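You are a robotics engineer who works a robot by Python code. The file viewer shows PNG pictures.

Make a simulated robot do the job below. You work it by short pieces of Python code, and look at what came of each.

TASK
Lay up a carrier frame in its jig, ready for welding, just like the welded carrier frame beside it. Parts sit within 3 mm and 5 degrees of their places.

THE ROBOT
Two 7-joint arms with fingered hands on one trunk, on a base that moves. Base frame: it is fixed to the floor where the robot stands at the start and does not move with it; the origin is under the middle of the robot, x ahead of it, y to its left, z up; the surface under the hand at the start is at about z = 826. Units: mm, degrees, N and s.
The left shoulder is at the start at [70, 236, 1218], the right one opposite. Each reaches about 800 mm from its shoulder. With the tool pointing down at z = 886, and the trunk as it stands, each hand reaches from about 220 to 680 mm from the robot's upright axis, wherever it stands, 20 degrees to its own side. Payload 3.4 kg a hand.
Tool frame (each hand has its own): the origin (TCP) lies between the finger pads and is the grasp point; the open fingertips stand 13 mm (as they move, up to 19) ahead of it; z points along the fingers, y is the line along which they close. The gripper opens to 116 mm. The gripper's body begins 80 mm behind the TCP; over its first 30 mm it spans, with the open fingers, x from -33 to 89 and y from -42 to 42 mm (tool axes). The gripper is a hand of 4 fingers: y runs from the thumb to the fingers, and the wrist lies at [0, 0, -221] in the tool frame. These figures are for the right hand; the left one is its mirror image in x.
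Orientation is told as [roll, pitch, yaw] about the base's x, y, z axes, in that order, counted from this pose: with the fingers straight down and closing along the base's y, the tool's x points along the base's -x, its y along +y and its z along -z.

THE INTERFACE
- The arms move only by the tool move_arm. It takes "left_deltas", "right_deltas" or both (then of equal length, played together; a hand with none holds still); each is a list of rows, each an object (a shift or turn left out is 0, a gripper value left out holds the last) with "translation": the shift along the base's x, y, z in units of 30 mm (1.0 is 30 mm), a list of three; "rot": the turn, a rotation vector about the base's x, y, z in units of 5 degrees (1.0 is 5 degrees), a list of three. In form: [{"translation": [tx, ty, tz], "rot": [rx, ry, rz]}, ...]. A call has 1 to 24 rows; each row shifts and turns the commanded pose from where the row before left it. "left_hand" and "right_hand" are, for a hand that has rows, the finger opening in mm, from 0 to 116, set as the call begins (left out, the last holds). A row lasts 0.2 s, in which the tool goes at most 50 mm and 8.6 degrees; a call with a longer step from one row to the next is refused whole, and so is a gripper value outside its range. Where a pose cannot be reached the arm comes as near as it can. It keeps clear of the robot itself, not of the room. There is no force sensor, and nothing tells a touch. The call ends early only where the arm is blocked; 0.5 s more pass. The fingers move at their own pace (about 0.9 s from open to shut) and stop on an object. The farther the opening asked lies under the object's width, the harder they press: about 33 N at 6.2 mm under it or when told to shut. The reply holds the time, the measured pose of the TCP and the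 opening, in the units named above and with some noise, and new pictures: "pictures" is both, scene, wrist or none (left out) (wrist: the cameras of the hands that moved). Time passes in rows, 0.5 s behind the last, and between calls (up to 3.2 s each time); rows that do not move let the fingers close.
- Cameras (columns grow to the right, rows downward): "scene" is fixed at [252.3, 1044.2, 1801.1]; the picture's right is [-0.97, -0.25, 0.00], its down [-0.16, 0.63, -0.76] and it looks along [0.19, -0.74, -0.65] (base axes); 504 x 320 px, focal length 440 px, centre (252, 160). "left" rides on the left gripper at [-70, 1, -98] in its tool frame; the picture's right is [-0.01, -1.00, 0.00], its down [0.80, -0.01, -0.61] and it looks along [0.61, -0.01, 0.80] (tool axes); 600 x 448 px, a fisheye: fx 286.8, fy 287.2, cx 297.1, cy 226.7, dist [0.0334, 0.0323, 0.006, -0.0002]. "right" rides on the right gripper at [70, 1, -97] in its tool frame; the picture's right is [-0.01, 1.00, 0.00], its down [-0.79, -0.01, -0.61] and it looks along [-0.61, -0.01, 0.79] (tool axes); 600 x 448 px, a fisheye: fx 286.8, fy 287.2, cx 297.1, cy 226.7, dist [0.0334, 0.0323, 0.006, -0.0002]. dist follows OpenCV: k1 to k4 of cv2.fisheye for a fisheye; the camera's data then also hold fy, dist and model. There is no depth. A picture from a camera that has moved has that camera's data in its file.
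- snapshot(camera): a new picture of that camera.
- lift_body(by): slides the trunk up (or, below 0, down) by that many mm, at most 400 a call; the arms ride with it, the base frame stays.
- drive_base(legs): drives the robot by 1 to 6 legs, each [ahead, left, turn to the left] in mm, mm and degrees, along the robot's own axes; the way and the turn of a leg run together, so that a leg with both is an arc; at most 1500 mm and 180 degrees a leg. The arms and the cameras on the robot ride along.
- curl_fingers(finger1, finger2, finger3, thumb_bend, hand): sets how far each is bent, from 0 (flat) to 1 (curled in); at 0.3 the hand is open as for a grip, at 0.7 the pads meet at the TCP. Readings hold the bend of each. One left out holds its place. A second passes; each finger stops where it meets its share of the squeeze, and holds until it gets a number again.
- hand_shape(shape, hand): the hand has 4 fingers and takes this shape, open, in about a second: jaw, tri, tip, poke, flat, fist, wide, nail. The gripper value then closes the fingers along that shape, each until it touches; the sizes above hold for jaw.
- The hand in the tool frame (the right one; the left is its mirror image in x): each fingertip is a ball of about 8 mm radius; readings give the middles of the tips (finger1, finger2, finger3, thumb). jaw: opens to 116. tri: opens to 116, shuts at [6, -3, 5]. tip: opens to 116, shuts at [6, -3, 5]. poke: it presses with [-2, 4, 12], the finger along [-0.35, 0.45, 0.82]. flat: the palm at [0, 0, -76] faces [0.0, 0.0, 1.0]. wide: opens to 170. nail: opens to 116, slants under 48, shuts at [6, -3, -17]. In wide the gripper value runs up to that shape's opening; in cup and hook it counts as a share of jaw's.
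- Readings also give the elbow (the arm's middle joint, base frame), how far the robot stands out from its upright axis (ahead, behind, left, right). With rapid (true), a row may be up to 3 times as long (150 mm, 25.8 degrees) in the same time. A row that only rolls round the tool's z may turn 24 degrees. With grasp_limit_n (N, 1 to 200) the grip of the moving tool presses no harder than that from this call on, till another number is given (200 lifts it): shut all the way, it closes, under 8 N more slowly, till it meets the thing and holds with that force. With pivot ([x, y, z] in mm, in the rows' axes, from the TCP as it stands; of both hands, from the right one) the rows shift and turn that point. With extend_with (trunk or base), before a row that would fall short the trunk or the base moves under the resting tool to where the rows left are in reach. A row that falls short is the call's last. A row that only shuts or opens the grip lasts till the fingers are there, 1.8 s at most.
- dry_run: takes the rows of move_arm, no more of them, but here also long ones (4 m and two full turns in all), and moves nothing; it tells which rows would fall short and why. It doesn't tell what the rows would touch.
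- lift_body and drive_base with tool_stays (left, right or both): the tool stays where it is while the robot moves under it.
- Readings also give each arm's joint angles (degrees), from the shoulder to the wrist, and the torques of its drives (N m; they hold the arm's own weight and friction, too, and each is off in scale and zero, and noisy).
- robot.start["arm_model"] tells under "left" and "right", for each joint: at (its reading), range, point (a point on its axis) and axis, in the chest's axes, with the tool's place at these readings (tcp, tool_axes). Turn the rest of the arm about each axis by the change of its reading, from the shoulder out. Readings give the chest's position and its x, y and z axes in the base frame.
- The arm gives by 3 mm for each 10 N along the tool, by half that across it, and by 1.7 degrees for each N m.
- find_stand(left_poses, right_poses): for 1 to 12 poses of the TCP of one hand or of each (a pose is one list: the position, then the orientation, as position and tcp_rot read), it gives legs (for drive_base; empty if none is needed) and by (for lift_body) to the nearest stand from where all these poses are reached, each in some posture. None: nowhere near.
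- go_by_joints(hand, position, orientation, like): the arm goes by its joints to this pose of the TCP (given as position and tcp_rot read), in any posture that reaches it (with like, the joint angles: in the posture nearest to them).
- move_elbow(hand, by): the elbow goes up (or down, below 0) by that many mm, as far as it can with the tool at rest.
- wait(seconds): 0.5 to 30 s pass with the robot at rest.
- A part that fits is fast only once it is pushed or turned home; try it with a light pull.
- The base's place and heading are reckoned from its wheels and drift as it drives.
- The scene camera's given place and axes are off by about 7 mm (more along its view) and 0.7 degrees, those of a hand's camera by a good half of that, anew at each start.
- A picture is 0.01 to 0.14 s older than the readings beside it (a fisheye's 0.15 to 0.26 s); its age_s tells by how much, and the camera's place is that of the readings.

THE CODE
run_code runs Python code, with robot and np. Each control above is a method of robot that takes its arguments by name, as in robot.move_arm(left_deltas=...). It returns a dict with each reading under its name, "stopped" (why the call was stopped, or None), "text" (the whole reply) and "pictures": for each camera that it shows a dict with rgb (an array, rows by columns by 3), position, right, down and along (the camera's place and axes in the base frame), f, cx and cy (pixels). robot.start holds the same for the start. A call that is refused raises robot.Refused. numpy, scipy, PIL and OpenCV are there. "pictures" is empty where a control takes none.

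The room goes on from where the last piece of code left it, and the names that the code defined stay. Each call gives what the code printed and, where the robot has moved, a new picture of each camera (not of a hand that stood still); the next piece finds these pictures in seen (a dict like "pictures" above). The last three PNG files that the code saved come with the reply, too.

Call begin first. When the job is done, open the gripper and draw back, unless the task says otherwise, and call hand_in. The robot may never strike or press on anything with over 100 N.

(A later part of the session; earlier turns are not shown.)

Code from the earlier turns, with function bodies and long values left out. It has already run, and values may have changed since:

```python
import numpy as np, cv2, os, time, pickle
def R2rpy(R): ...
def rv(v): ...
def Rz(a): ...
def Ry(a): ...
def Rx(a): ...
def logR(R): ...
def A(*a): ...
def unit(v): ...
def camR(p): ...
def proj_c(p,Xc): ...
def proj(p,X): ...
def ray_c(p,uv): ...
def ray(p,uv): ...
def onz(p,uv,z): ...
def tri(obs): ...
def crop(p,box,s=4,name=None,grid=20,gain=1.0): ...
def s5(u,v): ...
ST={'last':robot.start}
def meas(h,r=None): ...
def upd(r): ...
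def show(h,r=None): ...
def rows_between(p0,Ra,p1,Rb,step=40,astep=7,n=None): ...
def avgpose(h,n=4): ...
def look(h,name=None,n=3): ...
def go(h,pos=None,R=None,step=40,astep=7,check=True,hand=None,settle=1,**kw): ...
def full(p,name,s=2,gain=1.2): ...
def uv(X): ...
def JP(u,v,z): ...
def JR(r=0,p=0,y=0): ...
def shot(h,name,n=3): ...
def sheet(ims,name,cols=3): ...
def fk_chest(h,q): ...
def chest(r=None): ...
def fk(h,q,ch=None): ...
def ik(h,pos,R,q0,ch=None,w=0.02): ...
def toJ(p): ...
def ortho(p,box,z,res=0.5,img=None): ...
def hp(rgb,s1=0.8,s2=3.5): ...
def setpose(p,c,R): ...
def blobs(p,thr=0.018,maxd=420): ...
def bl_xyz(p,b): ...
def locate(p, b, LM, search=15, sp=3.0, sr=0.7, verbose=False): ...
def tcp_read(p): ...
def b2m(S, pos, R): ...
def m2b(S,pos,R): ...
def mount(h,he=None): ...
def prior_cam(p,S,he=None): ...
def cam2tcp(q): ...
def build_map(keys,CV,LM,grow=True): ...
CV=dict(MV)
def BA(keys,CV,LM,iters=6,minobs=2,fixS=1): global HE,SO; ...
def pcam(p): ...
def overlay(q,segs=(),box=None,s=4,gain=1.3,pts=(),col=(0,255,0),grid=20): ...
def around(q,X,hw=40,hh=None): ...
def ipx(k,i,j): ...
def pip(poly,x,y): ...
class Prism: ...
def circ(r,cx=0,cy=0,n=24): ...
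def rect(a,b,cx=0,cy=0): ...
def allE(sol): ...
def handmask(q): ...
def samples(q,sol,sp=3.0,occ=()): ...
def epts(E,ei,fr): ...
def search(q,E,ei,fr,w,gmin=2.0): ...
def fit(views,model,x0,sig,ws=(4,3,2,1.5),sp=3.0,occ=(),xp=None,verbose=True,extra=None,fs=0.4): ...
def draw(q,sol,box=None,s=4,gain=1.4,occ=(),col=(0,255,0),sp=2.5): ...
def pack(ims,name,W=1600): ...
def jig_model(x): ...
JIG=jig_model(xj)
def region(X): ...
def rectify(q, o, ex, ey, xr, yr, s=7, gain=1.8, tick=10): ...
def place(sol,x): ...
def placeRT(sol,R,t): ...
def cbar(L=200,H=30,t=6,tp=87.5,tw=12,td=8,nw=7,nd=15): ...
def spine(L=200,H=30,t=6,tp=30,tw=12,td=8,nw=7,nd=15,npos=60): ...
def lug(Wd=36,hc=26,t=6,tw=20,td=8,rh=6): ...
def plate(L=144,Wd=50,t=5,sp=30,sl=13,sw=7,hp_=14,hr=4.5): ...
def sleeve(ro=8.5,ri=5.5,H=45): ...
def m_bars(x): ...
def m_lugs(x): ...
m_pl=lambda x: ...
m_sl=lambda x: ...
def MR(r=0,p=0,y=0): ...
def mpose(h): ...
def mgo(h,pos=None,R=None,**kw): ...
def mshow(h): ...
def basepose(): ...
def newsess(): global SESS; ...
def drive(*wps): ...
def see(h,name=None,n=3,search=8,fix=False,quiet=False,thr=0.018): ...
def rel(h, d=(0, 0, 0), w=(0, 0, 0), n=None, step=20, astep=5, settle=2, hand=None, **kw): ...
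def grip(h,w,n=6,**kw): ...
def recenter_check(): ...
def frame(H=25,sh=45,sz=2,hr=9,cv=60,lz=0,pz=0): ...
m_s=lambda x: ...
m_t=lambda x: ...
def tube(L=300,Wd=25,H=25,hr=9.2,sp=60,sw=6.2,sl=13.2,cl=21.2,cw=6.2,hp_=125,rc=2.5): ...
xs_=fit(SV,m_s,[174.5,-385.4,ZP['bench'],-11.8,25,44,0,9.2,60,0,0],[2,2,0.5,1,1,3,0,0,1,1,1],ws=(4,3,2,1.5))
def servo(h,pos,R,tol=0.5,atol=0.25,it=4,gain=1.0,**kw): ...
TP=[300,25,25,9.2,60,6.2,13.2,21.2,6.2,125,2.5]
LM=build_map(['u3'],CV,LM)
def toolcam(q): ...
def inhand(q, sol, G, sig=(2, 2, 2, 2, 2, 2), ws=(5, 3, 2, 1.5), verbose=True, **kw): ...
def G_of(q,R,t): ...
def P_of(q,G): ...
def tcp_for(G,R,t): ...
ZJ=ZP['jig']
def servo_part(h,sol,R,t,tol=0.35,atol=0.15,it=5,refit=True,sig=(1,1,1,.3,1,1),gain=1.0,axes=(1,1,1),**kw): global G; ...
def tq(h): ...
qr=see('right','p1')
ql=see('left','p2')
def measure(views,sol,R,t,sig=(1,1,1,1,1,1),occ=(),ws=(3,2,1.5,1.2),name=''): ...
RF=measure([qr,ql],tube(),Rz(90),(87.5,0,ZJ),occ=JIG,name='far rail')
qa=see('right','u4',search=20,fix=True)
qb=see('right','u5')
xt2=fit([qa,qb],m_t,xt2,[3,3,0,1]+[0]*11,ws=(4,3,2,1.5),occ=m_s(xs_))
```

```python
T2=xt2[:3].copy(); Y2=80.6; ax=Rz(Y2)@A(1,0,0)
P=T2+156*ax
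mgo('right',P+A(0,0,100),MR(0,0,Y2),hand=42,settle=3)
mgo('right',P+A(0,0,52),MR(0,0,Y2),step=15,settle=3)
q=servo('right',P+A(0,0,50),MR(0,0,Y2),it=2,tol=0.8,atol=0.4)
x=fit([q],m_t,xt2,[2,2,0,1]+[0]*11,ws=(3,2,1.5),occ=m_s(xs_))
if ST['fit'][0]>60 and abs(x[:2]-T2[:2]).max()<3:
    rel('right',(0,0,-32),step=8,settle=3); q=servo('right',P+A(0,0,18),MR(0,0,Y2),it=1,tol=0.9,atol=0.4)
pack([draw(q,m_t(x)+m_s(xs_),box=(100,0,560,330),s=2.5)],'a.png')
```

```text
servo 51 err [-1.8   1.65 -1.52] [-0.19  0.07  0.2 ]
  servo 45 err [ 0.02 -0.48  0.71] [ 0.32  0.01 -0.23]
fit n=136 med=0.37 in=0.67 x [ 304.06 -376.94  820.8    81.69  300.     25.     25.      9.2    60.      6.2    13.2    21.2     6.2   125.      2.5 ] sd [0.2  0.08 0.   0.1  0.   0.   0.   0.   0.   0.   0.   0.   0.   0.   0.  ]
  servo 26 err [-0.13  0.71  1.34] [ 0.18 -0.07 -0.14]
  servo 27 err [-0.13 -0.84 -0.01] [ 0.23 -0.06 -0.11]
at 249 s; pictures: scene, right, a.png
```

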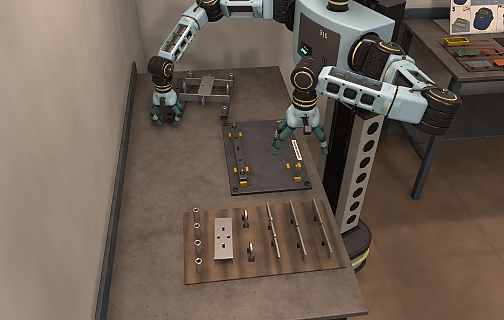

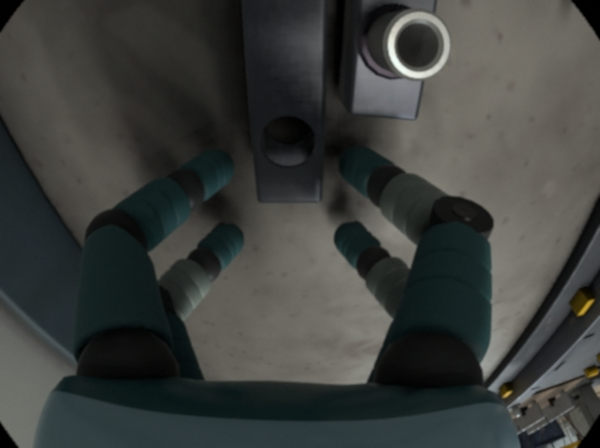

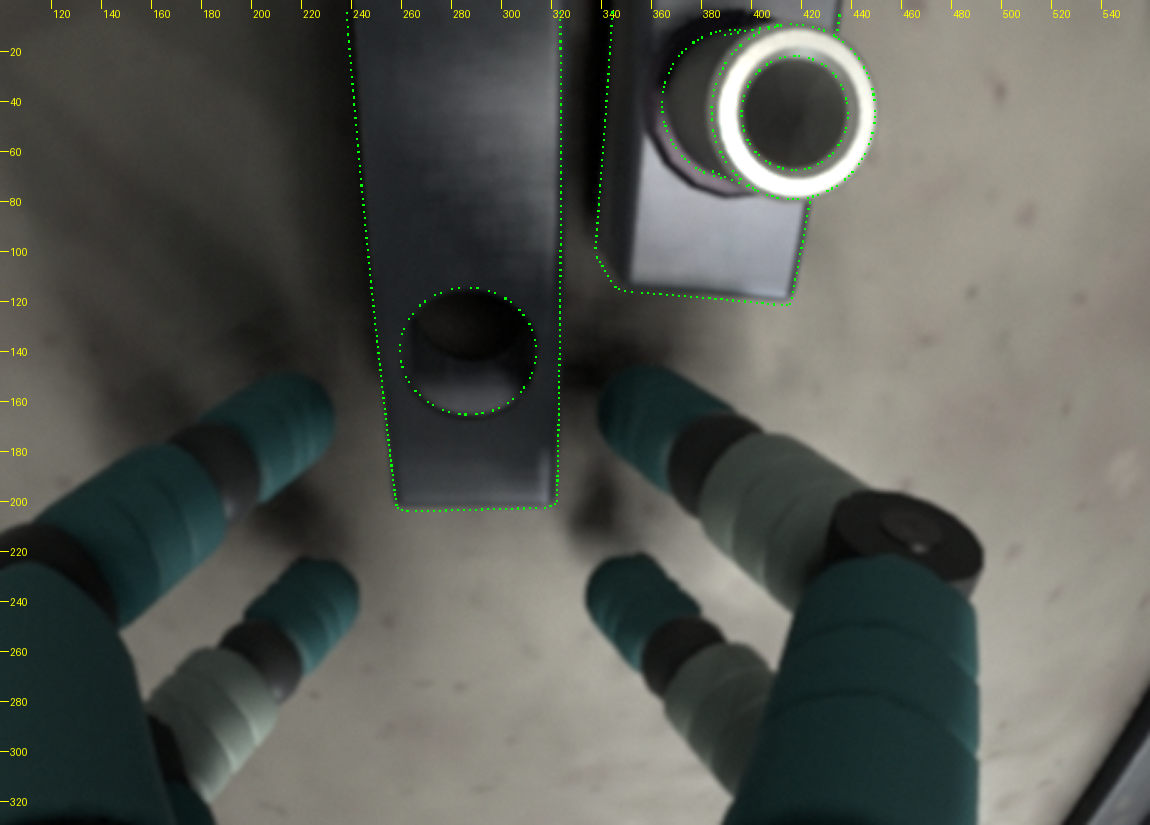

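```python
grip('right',17,n=6); a=look('right')
d=Rz(78.5)@A(1,0,0)
rel('right',d*40+A(0,0,0.5),step=5,settle=3); q=see('right'); print(tq('right'))
pack([a['rgb']*1.5,draw(q,m_s(xs_),box=(0,0,600,448),s=1)],'a.png')
```

```text
grip right 18.4 [[19.0, 19.2, 5.4], [-18.5, 7.8, 0.8], [-19.4, -7.9, 0.6], [19.4, -17.1, 4.6]]
  see right None m 33/79 rms 0.35 tcp [ 336.52 -182.97  839.06] [-0.    0.12 80.71] d [ 1.2 -0.4 -0.5] sd [0.15 0.1  0.09]
[13.53 -0.48  6.02 -2.43  0.06  0.01  0.01]
at 254 s; pictures: scene, right, a.png
```

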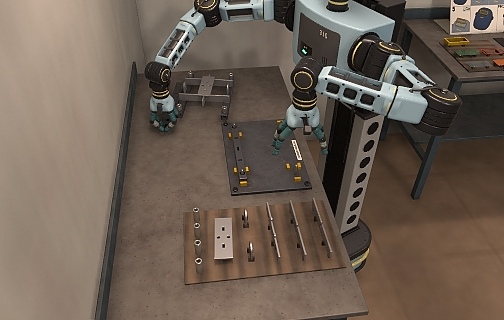

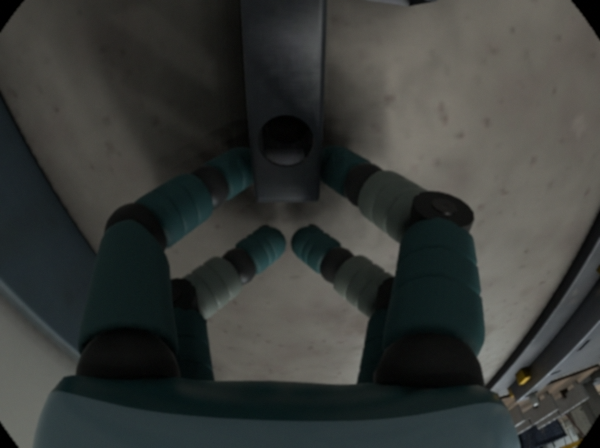

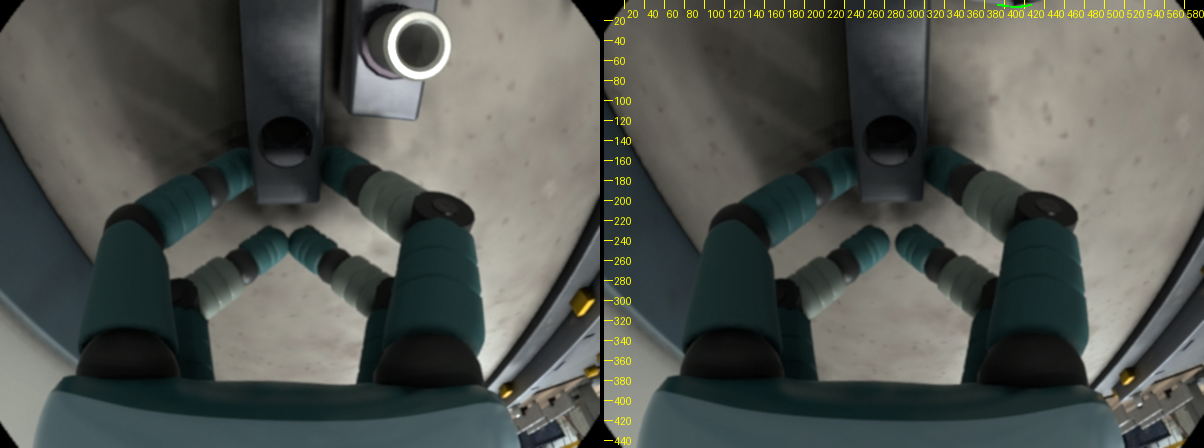

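```python
rel('right',d*160,step=10,settle=3); q=see('right')
grip('right',46,n=5); rel('right',(0,0,60),step=15)
T2n=T2+d*200
mgo('right',T2n+A(0,0,130)-ax*60,MR(0,5,80),hand=90,settle=3); qa=see('right','u6')
a=fit([qa],m_t,np.r_[T2n,80,TP],[4,4,0,2]+[0]*11,ws=(8,5,3,2,1.5),occ=m_s(xs_))
print('in sample frame',Rz(-xs_[3])@(a[:3]-xs_[:3]),a[3]-90-xs_[3])
pack([draw(qa,m_t(a)+m_s(xs_),box=(150,0,560,340),s=3)],'a.png')
```

```text
see right None m 40/66 rms 0.25 tcp [365.03 -44.31 838.74] [ 0.02 -0.15 80.58] d [ 1.1 -0.6  0.6] sd [0.13 0.1  0.08]
  grip right 46.1 [[19.3, 30.7, 4.9], [-19.6, 30.9, 5.0], [-18.9, -30.4, 3.4], [18.8, -30.9, 5.5]]
  see right u6 m 79/181 rms 0.23 tcp [ 331.54 -240.45  951.3 ] [-0.16  4.88 79.85] d [ 0.3  0.9 -0.8] sd [0.19 0.2  0.15]
fit n=146 med=0.21 in=0.79 x [ 342.65 -180.26  820.8    80.25  300.     25.     25.      9.2    60.      6.2    13.2    21.2     6.2   125.      2.5 ] sd [0.07 0.25 0.   0.04 0.   0.   0.   0.   0.   0.   0.   0.   0.   0.   0.  ]
in sample frame [124.91 235.     0.01] 1.6463510666726648
at 264 s; pictures: scene, right, a.png
```

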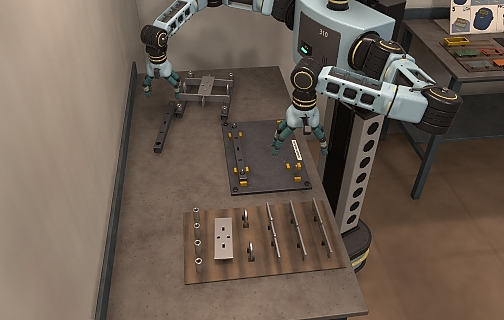

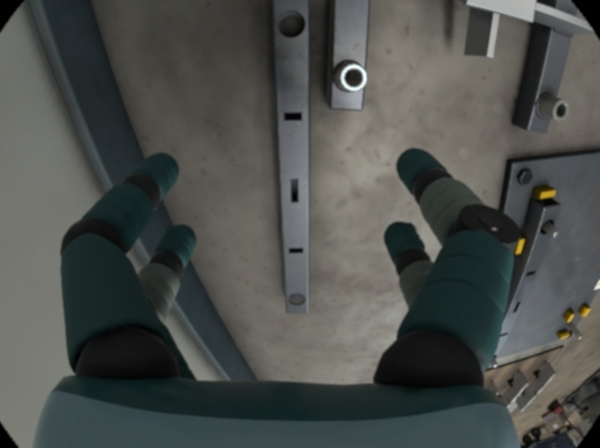

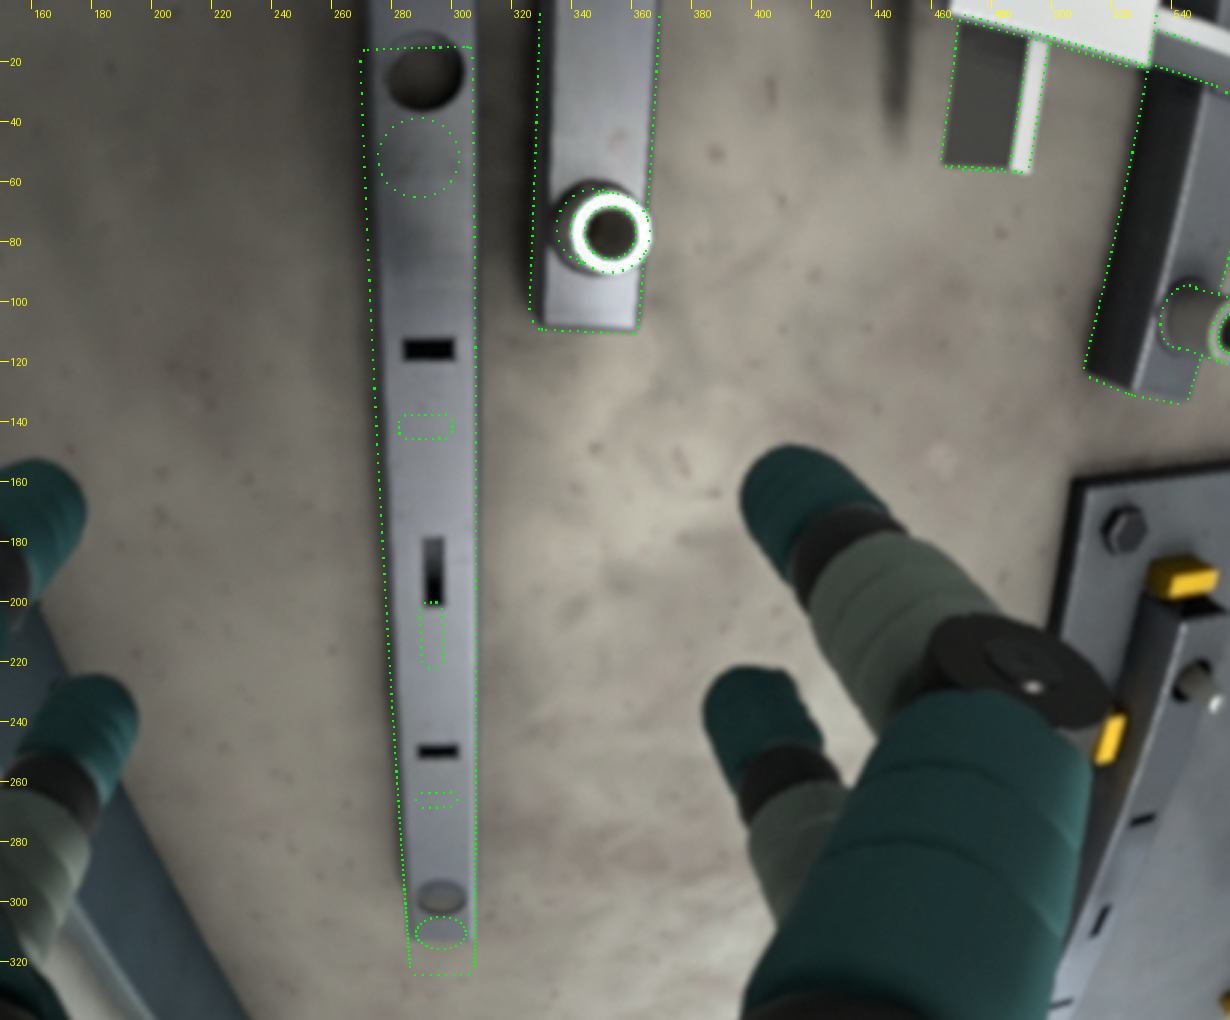

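```python
def upd(r):
    if 'time_s' in r: ST['last']=r
    if r.get('stopped'): print('STOPPED:',r['stopped'])
    for l in r.get('text','').split('\n'):
        if any(w in l for w in ('short','block','bump','slip')): print('NOTE:',l)
    return r
c0=onz(qa,(294,190),845.8)
xt2=fit([qa],m_t,np.r_[c0[:2],820.8,80.2,TP],[4,4,0,2]+[0]*11,ws=(5,3,2,1.5),occ=m_s(xs_))
print('in sample frame',Rz(-xs_[3])@(xt2[:3]-xs_[:3]))
T2=xt2[:3].copy(); Y2=xt2[3]
mgo('right',T2+A(0,0,110),MR(0,0,Y2),hand=46,settle=3)
mgo('right',T2+A(0,0,52),MR(0,0,Y2),step=15,settle=3)
q=servo('right',T2+A(0,0,50),MR(0,0,Y2),it=2,tol=0.7,atol=0.3)
x=fit([q],m_t,xt2,[2,2,0,1]+[0]*11,ws=(3,2,1.5),occ=m_s(xs_))
pack([draw(q,m_t(x)+m_s(xs_),box=(100,0,560,360),s=2)],'a.png')
```

```text
fit n=214 med=0.38 in=0.76 x [ 339.15 -199.87  820.8    80.16  300.     25.     25.      9.2    60.      6.2    13.2    21.2     6.2   125.      2.5 ] sd [0.06 0.12 0.   0.04 0.   0.   0.   0.   0.   0.   0.   0.   0.   0.   0.  ]
in sample frame [125.35 215.08   0.01]
  servo 44 err [-2.09 -0.81 -0.89] [ 0.   -0.17 -0.19]
  servo 47 err [-0.76  0.47 -0.12] [-0.04 -0.02 -0.14]
  servo 44 err [-0.23 -0.22 -0.47] [0.08 0.39 0.27]
fit n=262 med=0.26 in=0.77 x [ 339.29 -199.74  820.8    80.34  300.     25.     25.      9.2    60.      6.2    13.2    21.2     6.2   125.      2.5 ] sd [0.03 0.07 0.   0.03 0.   0.   0.   0.   0.   0.   0.   0.   0.   0.   0.  ]
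at 269 s; pictures: scene, right, a.png
```

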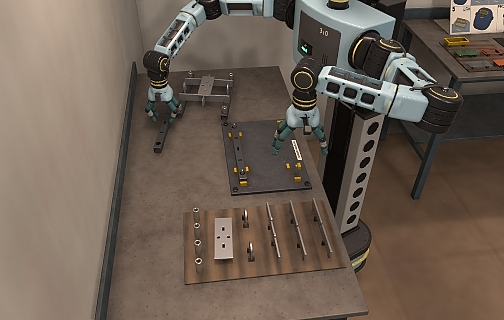

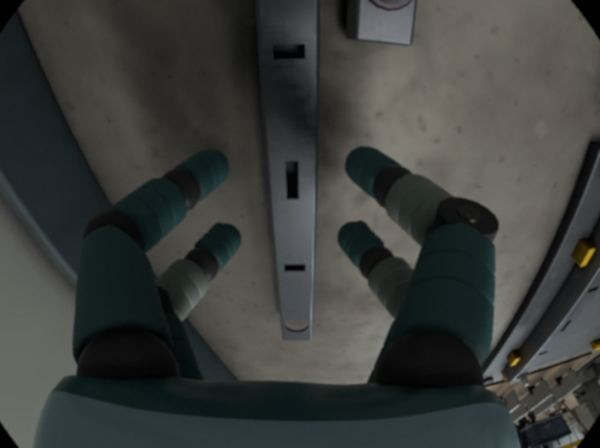

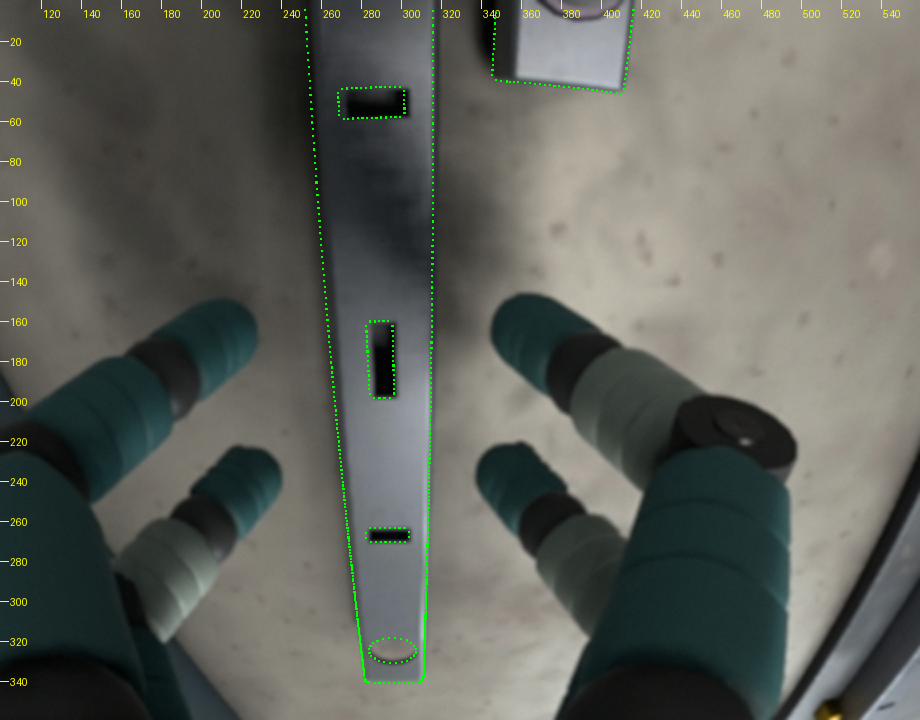

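```python
rel('right',(-0.5,0,-32.5),step=8,settle=3)
q=servo('right',T2+A(-0.4,0,17.5),MR(0,0,Y2),it=1,tol=0.8,atol=0.4)
x=fit([q],m_t,xt2,[2,2,0,1]+[0]*11,ws=(4,3,2,1.5))
assert ST['fit'][0]>100 and abs(x[:2]-T2[:2]).max()<2
grip('right',0,n=8); q1=see('right'); G=inhand(q1,tube(),G_of(q1,Rz(x[3]),x[:3]),sig=(2,2,2,.5,2,2))
rel('right',(2,0,30),step=6,settle=2); q2=see('right'); G=inhand(q2,tube(),G,sig=(2,2,2,.5,2,2)); print(P_of(q2,G)[1],logR(P_of(q2,G)[0]@Rz(-Y2)))
rel('right',(0,0,120),step=15); mshow('right')
```

```text
servo 27 err [ 1.35  1.17 -0.64] [0.12 0.23 0.22]
  servo 29 err [ 0.19 -0.25  0.08] [0.1  0.26 0.24]
fit n=324 med=0.18 in=0.85 x [ 339.12 -199.45  820.8    80.31  300.     25.     25.      9.2    60.      6.2    13.2    21.2     6.2   125.      2.5 ] sd [0.03 0.05 0.   0.02 0.   0.   0.   0.   0.   0.   0.   0.   0.   0.   0.  ]
  grip right 19.4 [[19.1, 18.4, 4.8], [-19.1, 18.1, 5.5], [-19.5, -16.1, 3.8], [18.8, -16.7, 3.6]]
  see right None m 26/69 rms 0.29 tcp [ 338.17 -199.93  837.85] [ 0.32  0.03 80.02] d [ 0.7 -0.1  0.2] sd [0.17 0.11 0.1 ]
  inhand n=306 med=0.15 in=0.89 t [-1.01 -0.28 19.42] dw [ 0.31 -1.23  0.46] sd [0.06 0.17 0.14 0.47 0.08 0.02]
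  see right None m 48/111 rms 0.31 tcp [ 340.66 -199.09  868.51] [ 0.29  0.12 79.97] d [ 1.1  0.9 -0.8] sd [0.14 0.1  0.09]
  inhand n=340 med=0.14 in=0.92 t [-1.01 -0.42 19.64] dw [0.31 0.11 0.05] sd [0.06 0.17 0.16 0.46 0.09 0.02]
[ 341.14 -198.19  848.87] [ 0.89 -0.83 -0.41]
right t 278.7 map [ 341.7 -199.1  989.3] [ 0.2  0.2 79.8] w 19.1 q [102.0, 50.4, -109.6, 80.4, -80.5, 81.3, 62.1]
at 279 s; pictures: scene, right
```

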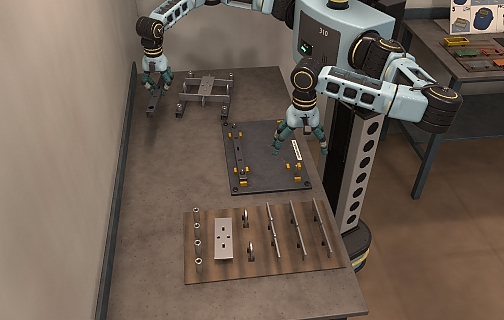

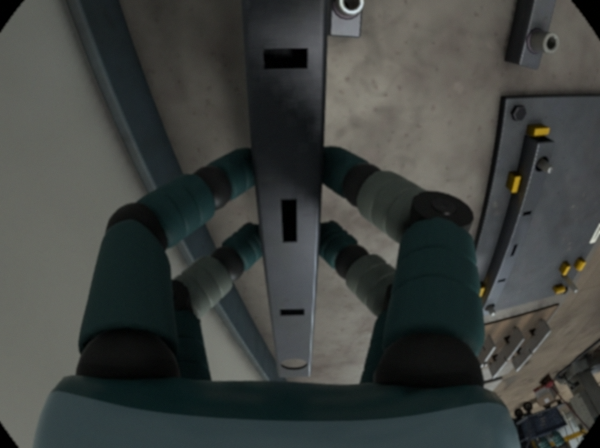

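```python
def tubeH():
    s=tube(sw=5.8,sl=12.9,cl=20.8,cw=5.8); s[0].use=False; return s
G=inhand(q2,tubeH(),(G_of(q1,Rz(80.1),x[:3])[0],A(0,0,16.7)),sig=(2,2,2,.3,2,2))
mgo('right',(250,-150,1000),MR(0,0,100),step=20)
drive((-389,34,24.3),(-389,34,0)); mshow('right')
Tt,Rt=tcp_for(G,Rz(90),(-87.5,0,ZJ+100))
mgo('right',Tt,Rt,step=25,settle=3); q=see('right','p3',search=20,fix=True); G=inhand(q,tubeH(),G,sig=(2,2,2,.3,2,2)); mshow('right')
mgo('left',(-30,230,980),MR(0,0,60),settle=3)
rel('right',(0,0,-48),step=12)
q=servo_part('right',tubeH(),Rz(90),(-87.5,0,ZJ+47),tol=0.6,atol=0.3,gain=0.8,it=4)
ql=see('left'); Rp,tp=P_of(q,G); measure([ql],tube(),Rp,tp)
pack([draw(ql,placeRT(tube(),Rp,tp)+JIG,box=(100,60,500,330),s=3.5)],'a.png')
```

```text
inhand n=120 med=0.31 in=0.97 t [-0.32  0.54 17.21] dw [ 0.   -0.09  0.54] sd [0.08 0.14 0.18 0.29 0.11 0.06]
base [-391.28   39.97   -0.18]
right t 285.7 map [  87.8 -188.1  999.4] [-0.2 -0.2 76.2] w 19.3 q [104.0, 52.1, -107.7, 102.3, -83.3, 81.6, 62.4]
  session [ 0.19 -3.4  -0.49]
  see right p3 m 46/81 rms 0.18 tcp [-84.88   1.99 950.42] [ 0.44  0.38 89.92] d [1.6 0.2 0.2] sd [0.19 0.3  0.31]
  inhand n=120 med=0.25 in=0.87 t [-0.28 -0.09 17.31] dw [-0.02  0.09 -0.38] sd [0.09 0.13 0.19 0.29 0.11 0.06]
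right t 288.9 map [-83.8   1.2 951.2] [ 0.4  0.3 89.9] w 18.8 q [99.3, 26.5, -107.1, 126.9, -90.8, 74.9, 99.1]
  sp m37 fit 120 0.19 1.00 part [-84.57   3.12 883.91] err [-2.93 -3.12 -4.14] [ 0.3  -0.23 -0.56]
  sp m28 fit 120 0.19 1.00 part [-87.34  -0.24 879.66] err [-0.16  0.24  0.12] [-0.13 -0.12 -0.04]
  see left None m 123/168 rms 0.12 tcp [-31.4  230.99 980.36] [-0.06 -0.09 60.03] d [ 0.1  0.7 -0.4] sd [0.2  0.19 0.17]
 n=126 med=0.17 in=0.94 off [0.75 0.78 0.03] rot [ 0.09 -0.61  0.05] sd [0.27 0.69 0.43 0.17 0.55 0.11]
at 293 s; pictures: scene, right, left, a.png
```

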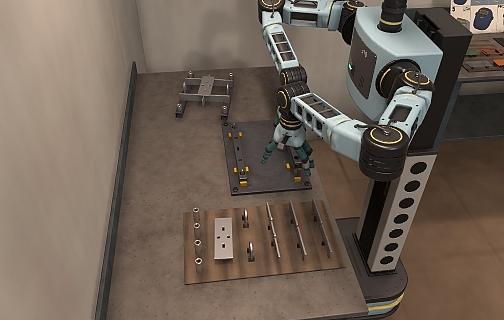

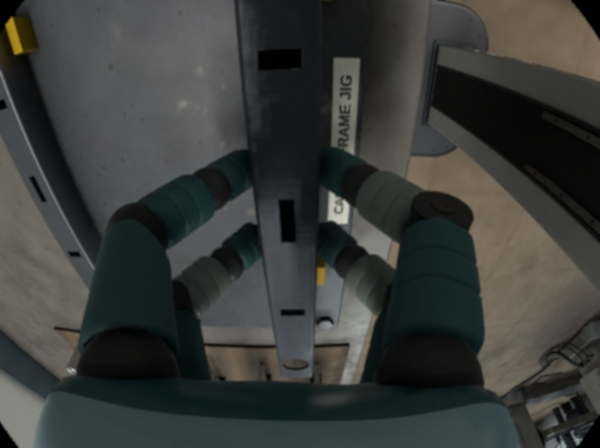

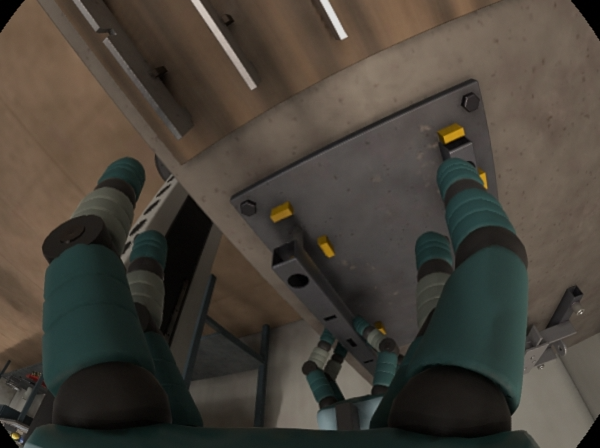

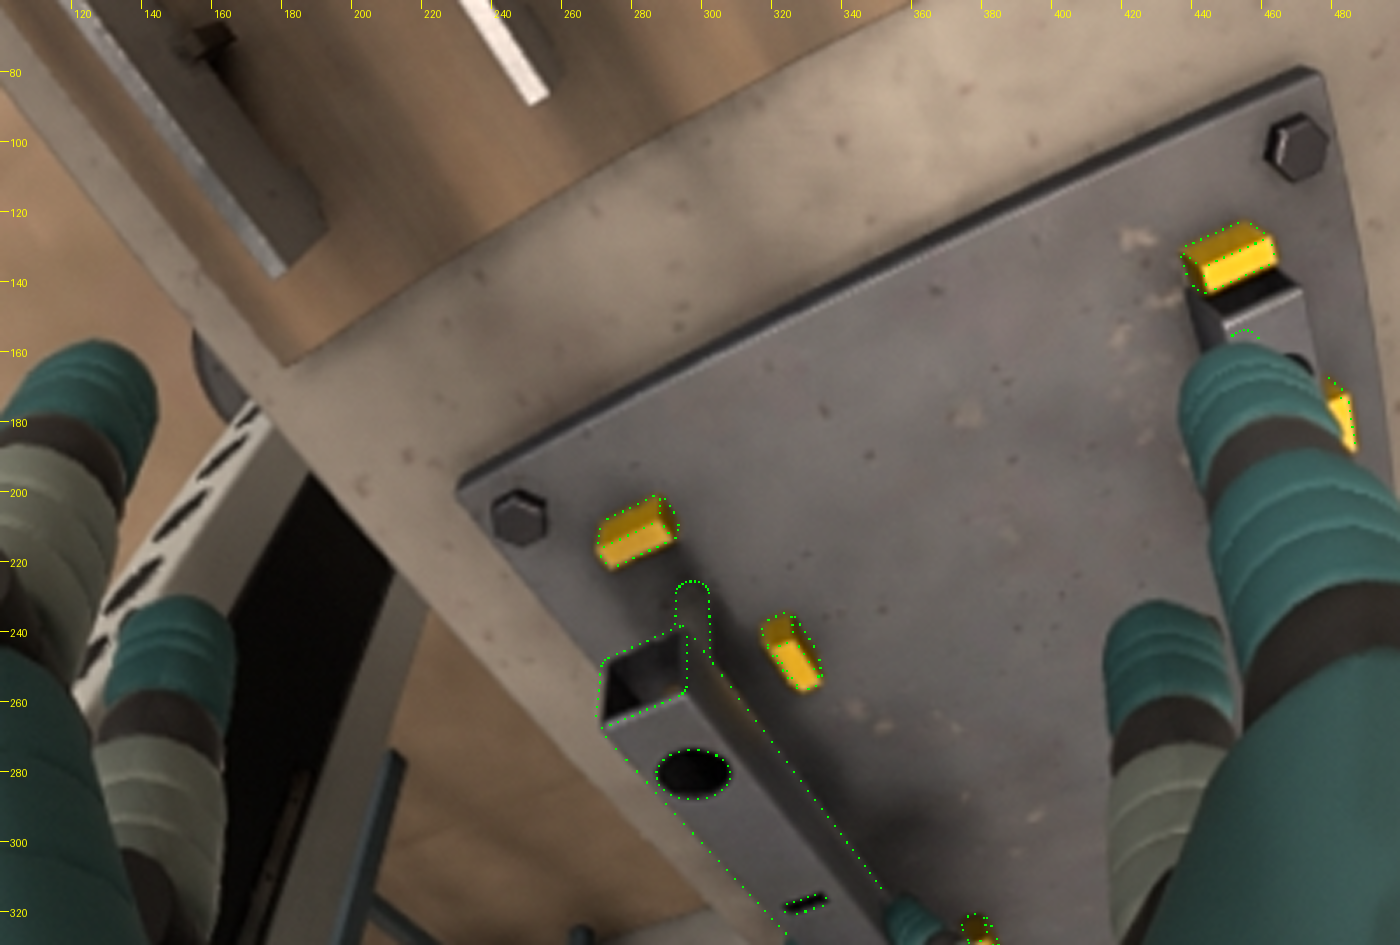

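```python
rel('right',(0,0,-29),step=5,settle=3); print(tq('right'))
q=servo_part('right',tubeH(),Rz(90),(-87.5,0,ZJ+17),tol=0.5,atol=0.3,it=3,gain=0.7)
Rp,tp=P_of(q,G); assert abs(tp[2]-ZJ-17)<2
for z in (10,5,1):
    rel('right',(0.7*(-87.5-tp[0]),-0.7*tp[1],ZJ+z-tp[2]),step=2,settle=3); print(tq('right'))
    q=servo_part('right',tubeH(),Rz(90),(-87.5,0,ZJ+z),it=0); Rp,tp=P_of(q,G)
    if tp[2]>ZJ+z+1.8 or abs(logR(Rp@Rz(-90))).max()>1.2: break
ql=see('left'); measure([ql],tube(),Rp,tp,occ=JIG)
pack([draw(ql,placeRT(tube(),Rp,tp)+JIG,box=(200,160,450,370),s=4)],'a.png')
```

```text
[10.73 -0.19  6.63 -0.13  0.02  0.01  0.03]
  sp m17 fit 120 0.15 0.97 part [-86.81   0.05 851.88] err [-0.69 -0.05 -2.11] [0.11 0.23 0.21]
  sp m19 fit 120 0.18 0.98 part [-87.97   0.74 849.46] err [ 0.47 -0.74  0.31] [-0.04 -0.2  -0.07]
  sp m21 fit 120 0.20 0.97 part [-88.21  -0.09 849.65] err [0.71 0.09 0.12] [-0.02 -0.28  0.03]
  sp m18 fit 120 0.16 0.96 part [-87.23  -0.79 849.29] err [-0.27  0.79  0.48] [ 0.09  0.14 -0.1 ]
[10.83 -0.44  6.48 -0.04  0.    0.09  0.02]
  sp m19 fit 120 0.21 0.93 part [-87.15  -1.58 843.15] err [-0.35  1.58 -0.38] [ 0.19  0.13 -0.05]
[10.41  0.43  6.41  0.26 -0.04  0.03  0.02]
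  sp m18 fit 120 0.16 0.98 part [-87.33  -0.49 838.23] err [-0.17  0.49 -0.46] [0.23 0.09 0.05]
[10.68  0.17  6.65  0.23  0.01 -0.03  0.  ]
  sp m16 fit 117 0.14 0.98 part [-87.43   0.49 833.83] err [-0.07 -0.49 -0.05] [-0.11  0.12 -0.04]
  see left None m 123/155 rms 0.14 tcp [-31.31 231.19 980.32] [-0.05 -0.07 60.03] d [ 0.2  1.  -0.5] sd [0.19 0.19 0.17]
 n=105 med=0.20 in=0.92 off [-0.4   0.39  0.03] rot [-0.22  0.26 -0.06] sd [0.33 0.71 0.55 0.23 0.63 0.14]
at 301 s; pictures: scene, right, a.png
```

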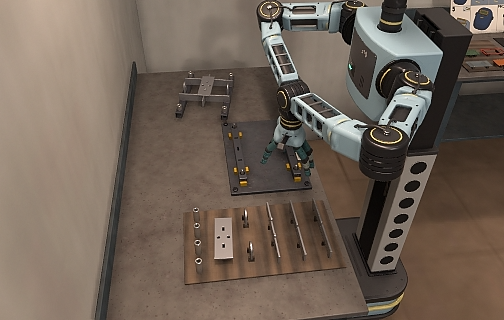

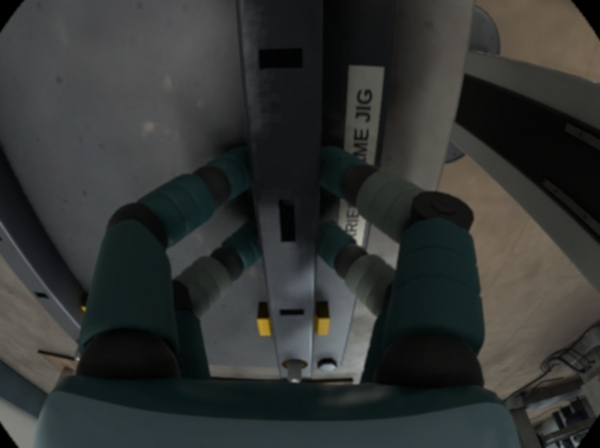

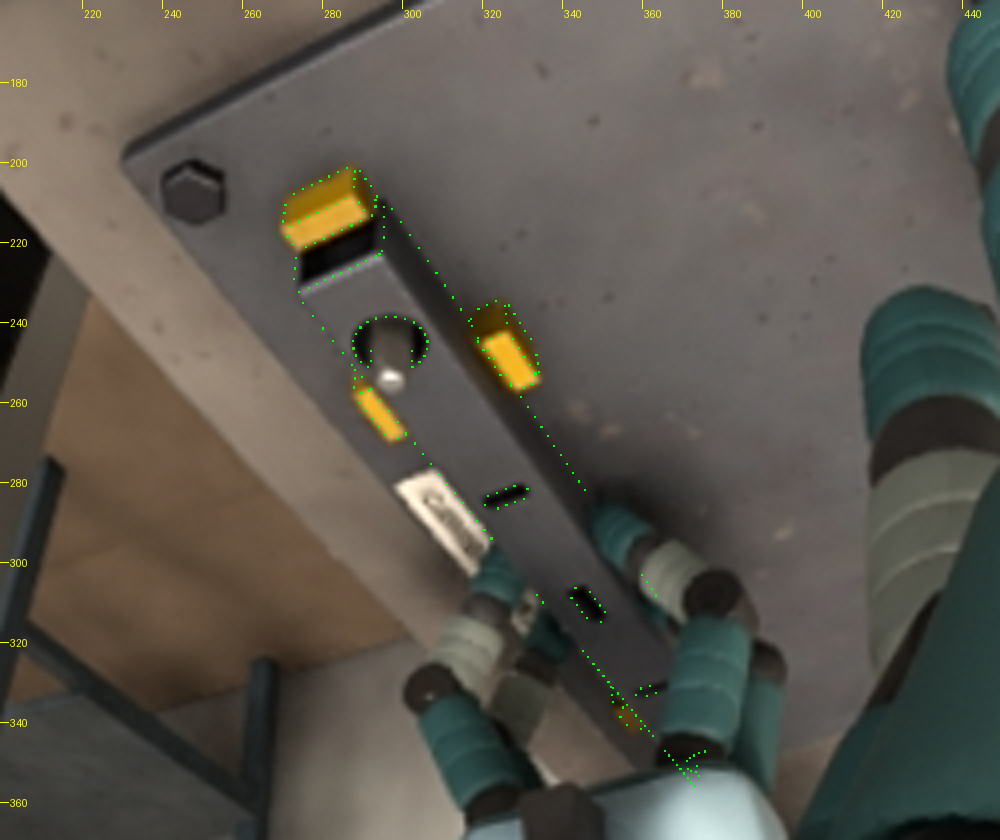

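```python
rel('right',(0,-0.4,-1.3),settle=3); q=servo_part('right',tubeH(),Rz(90),(-87.5,0,ZJ),it=0)
grip('right',48,n=5); rel('right',(0,0,70),step=15)
mgo('right',(-20,-330,1020),MR(0,0,70),hand=116)
V=[]
for i,(P,O) in enumerate([((60,100,960),(0,-10,0)),((60,-70,960),(0,-10,0)),((-70,-60,960),(0,-10,0)),((-60,100,960),(0,-10,0))]):
    mgo('left',P,MR(*O),settle=3); V.append(see('left','q%d'%i))
RF=measure(V,tubeH(),Rz(90),(87.5,0,ZJ),sig=(1,1,1,1,0,1),occ=JIG,name='far'); RN=measure(V,tubeH(),Rz(90),(-87.5,0,ZJ),sig=(1,1,1,1,0,1),occ=JIG,name='near')
x=fit(V,lambda x: placeRT(tube(*x),*RF)+placeRT(tube(*x),*RN),TP,[1]*11,ws=(2,1.5,1.2),occ=JIG)
RAILS=placeRT(tube(),*RF)+placeRT(tube(),*RN)
pack([draw(V[0],RAILS,occ=JIG,box=(180,90,500,200),s=5),draw(V[2],RAILS,occ=JIG,box=(130,130,450,260),s=5)],'a.png')
```

```text
sp m17 fit 118 0.16 0.99 part [-87.45   0.52 832.96] err [-0.05 -0.52 -0.18] [-0.02  0.09 -0.  ]
  grip right 48.2 [[18.7, 32.3, 3.9], [-18.7, 32.9, 4.6], [-19.8, -31.9, 4.8], [18.9, -33.1, 5.3]]
  see left q0 m 132/205 rms 0.12 tcp [ 61.87  97.59 957.68] [ 0.22 -9.85 -0.04] d [0.3 0.8 0.8] sd [0.16 0.1  0.07]
  see left q1 m 159/271 rms 0.16 tcp [ 58.24 -67.71 963.14] [ 0.18 -9.89  0.11] d [-0.6 -0.  -0.1] sd [0.17 0.09 0.05]
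  see left q2 m 133/193 rms 0.13 tcp [-68.07 -61.27 956.8 ] [ -0.07 -10.12   0.13] d [0.6 1.3 0. ] sd [0.2  0.09 0.05]
  see left q3 m 104/131 rms 0.11 tcp [-62.63  99.05 958.92] [ -0.27 -10.42   0.01] d [-0.3  1.   1.2] sd [0.27 0.12 0.09]
far n=186 med=0.17 in=0.99 off [-0.32  0.43  0.02] rot [-0.01  0.    0.1 ] sd [0.06 0.06 0.12 0.08 0.   0.04]
near n=239 med=0.15 in=0.96 off [ 0.31  0.57 -0.01] rot [-0.01  0.    0.1 ] sd [0.08 0.06 0.13 0.08 0.   0.05]
fit n=1456 med=0.24 in=0.87 x [298.88  25.05  24.87   9.31  60.02   5.84  12.96  20.77   5.87 125.06   2.66] sd [0.17 0.07 0.07 0.04 0.06 0.12 0.21 0.23 0.12 0.06 0.15]
at 318 s; pictures: scene, right, left, a.png
```

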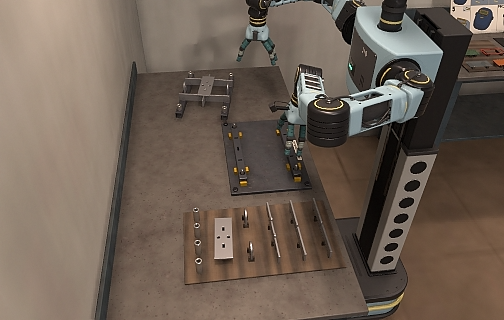

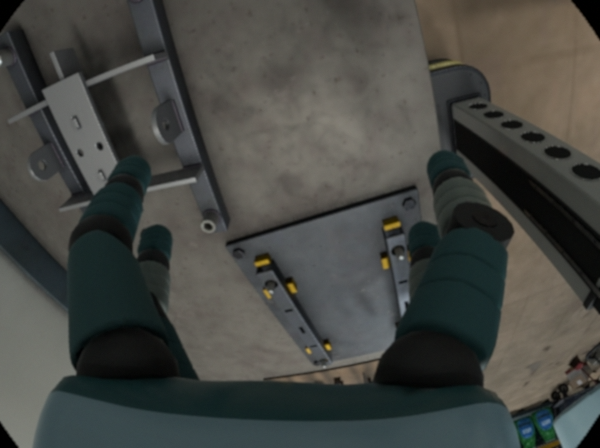

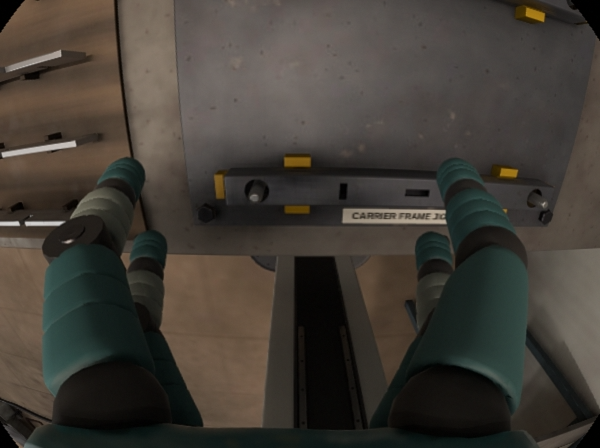

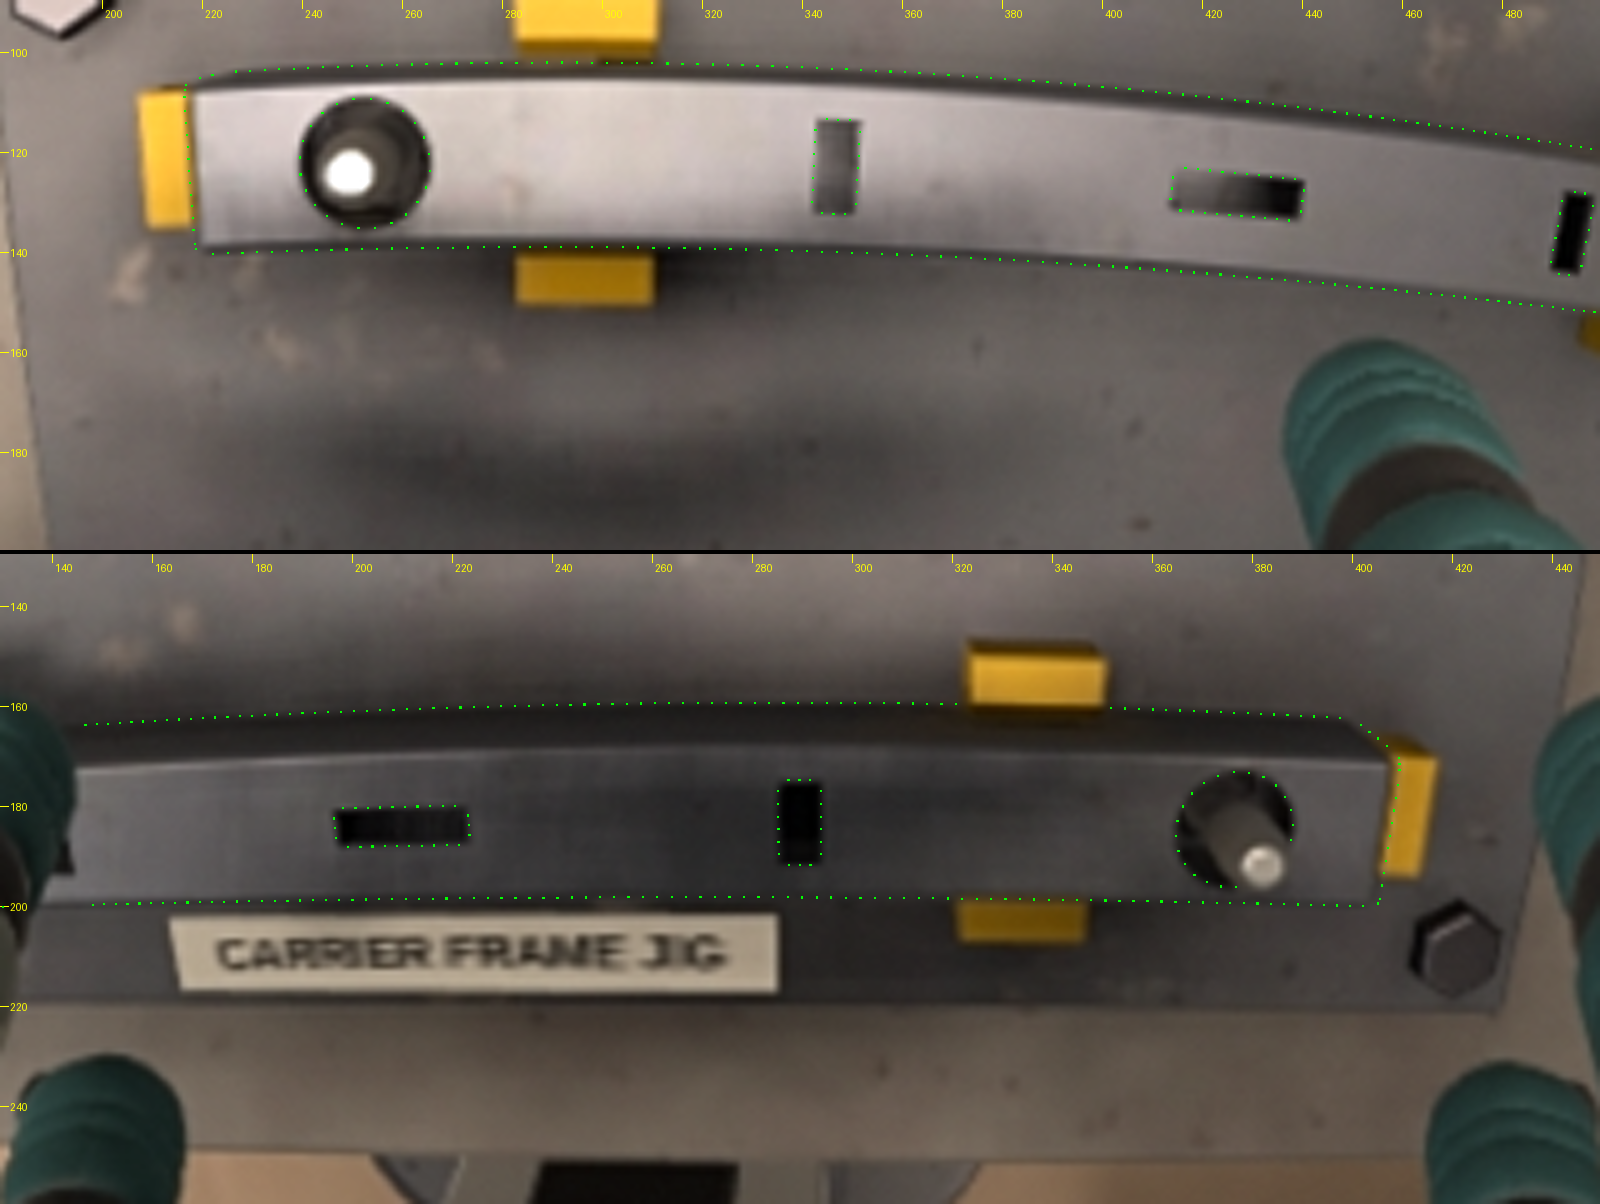

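```python
mgo('left',(60,250,1000),MR(0,0,40)); mgo('right',(-20,-380,1040),MR(0,0,70))
drive((-335,40,0))
mgo('left',(200,200,980),MR(0,0,90),settle=3); q=see('left','q4',search=15,fix=True)
mgo('left',(239,330,960),MR(0,0,90),settle=3); q=see('left','q5'); LM=build_map(['q4','q5'],CV,LM); mshow('left')
ims=[]
for shp in ('tip','tri'):
    r=upd(robot.hand_shape(shape=shp,hand='left')); print(shp,r['left_grip_width'],r['left_fingertips'])
    for w in (40,17):
        grip('left',w,n=6); ims.append(look('left',n=1)['rgb']*1.5)
pack(ims,'a.png',1300)
```

```text
base [-334.2    40.04   -0.3 ]
  session [-0.87 -2.03 -0.58]
  see left q4 m 139/250 rms 0.18 tcp [199.37 200.9  980.3 ] [ 0.01 -0.14 89.85] d [-0.6  1.   0.4] sd [0.19 0.16 0.15]
  see left q5 m 60/180 rms 0.18 tcp [239.59 330.61 961.8 ] [ 0.07 -0.1  90.26] d [-0.5 -0.3 -0.2] sd [0.52 0.35 0.47]
left t 327.5 map [240.2 331.9 961.7] [ 0.  -0.1 90.3] w 115.9 q [93.1, 42.7, -100.7, 69.9, -85.0, 82.7, 27.1]
tip 115.9 [[-19.0, 66.4, 5.0], [19.0, 65.7, 5.5], [19.2, -65.9, 5.4], [-19.0, -65.4, 4.4]]
  grip left 39.2 [[-18.8, 27.7, 4.5], [19.4, 28.1, 5.2], [18.7, -27.7, 4.5], [-19.6, -27.6, 5.5]]
  grip left 17.8 [[-18.8, 16.8, 4.3], [19.3, 16.2, 4.2], [19.1, -17.3, 3.9], [-18.8, -15.7, 4.6]]
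tri 115.6 [[-19.2, 63.1, 5.1], [19.7, 64.5, 5.4], [20.1, -65.0, 5.5], [-19.2, -64.9, 5.0]]
  grip left 40.4 [[-18.8, 28.2, 5.4], [18.8, 27.6, 5.4], [18.9, -27.4, 5.1], [-19.7, -28.2, 3.9]]
  grip left 17.4 [[-18.6, 16.3, 5.1], [19.2, 15.5, 4.9], [19.3, -16.2, 3.8], [-18.1, -15.9, 5.2]]
at 339 s; pictures: scene, right, left, a.png
```

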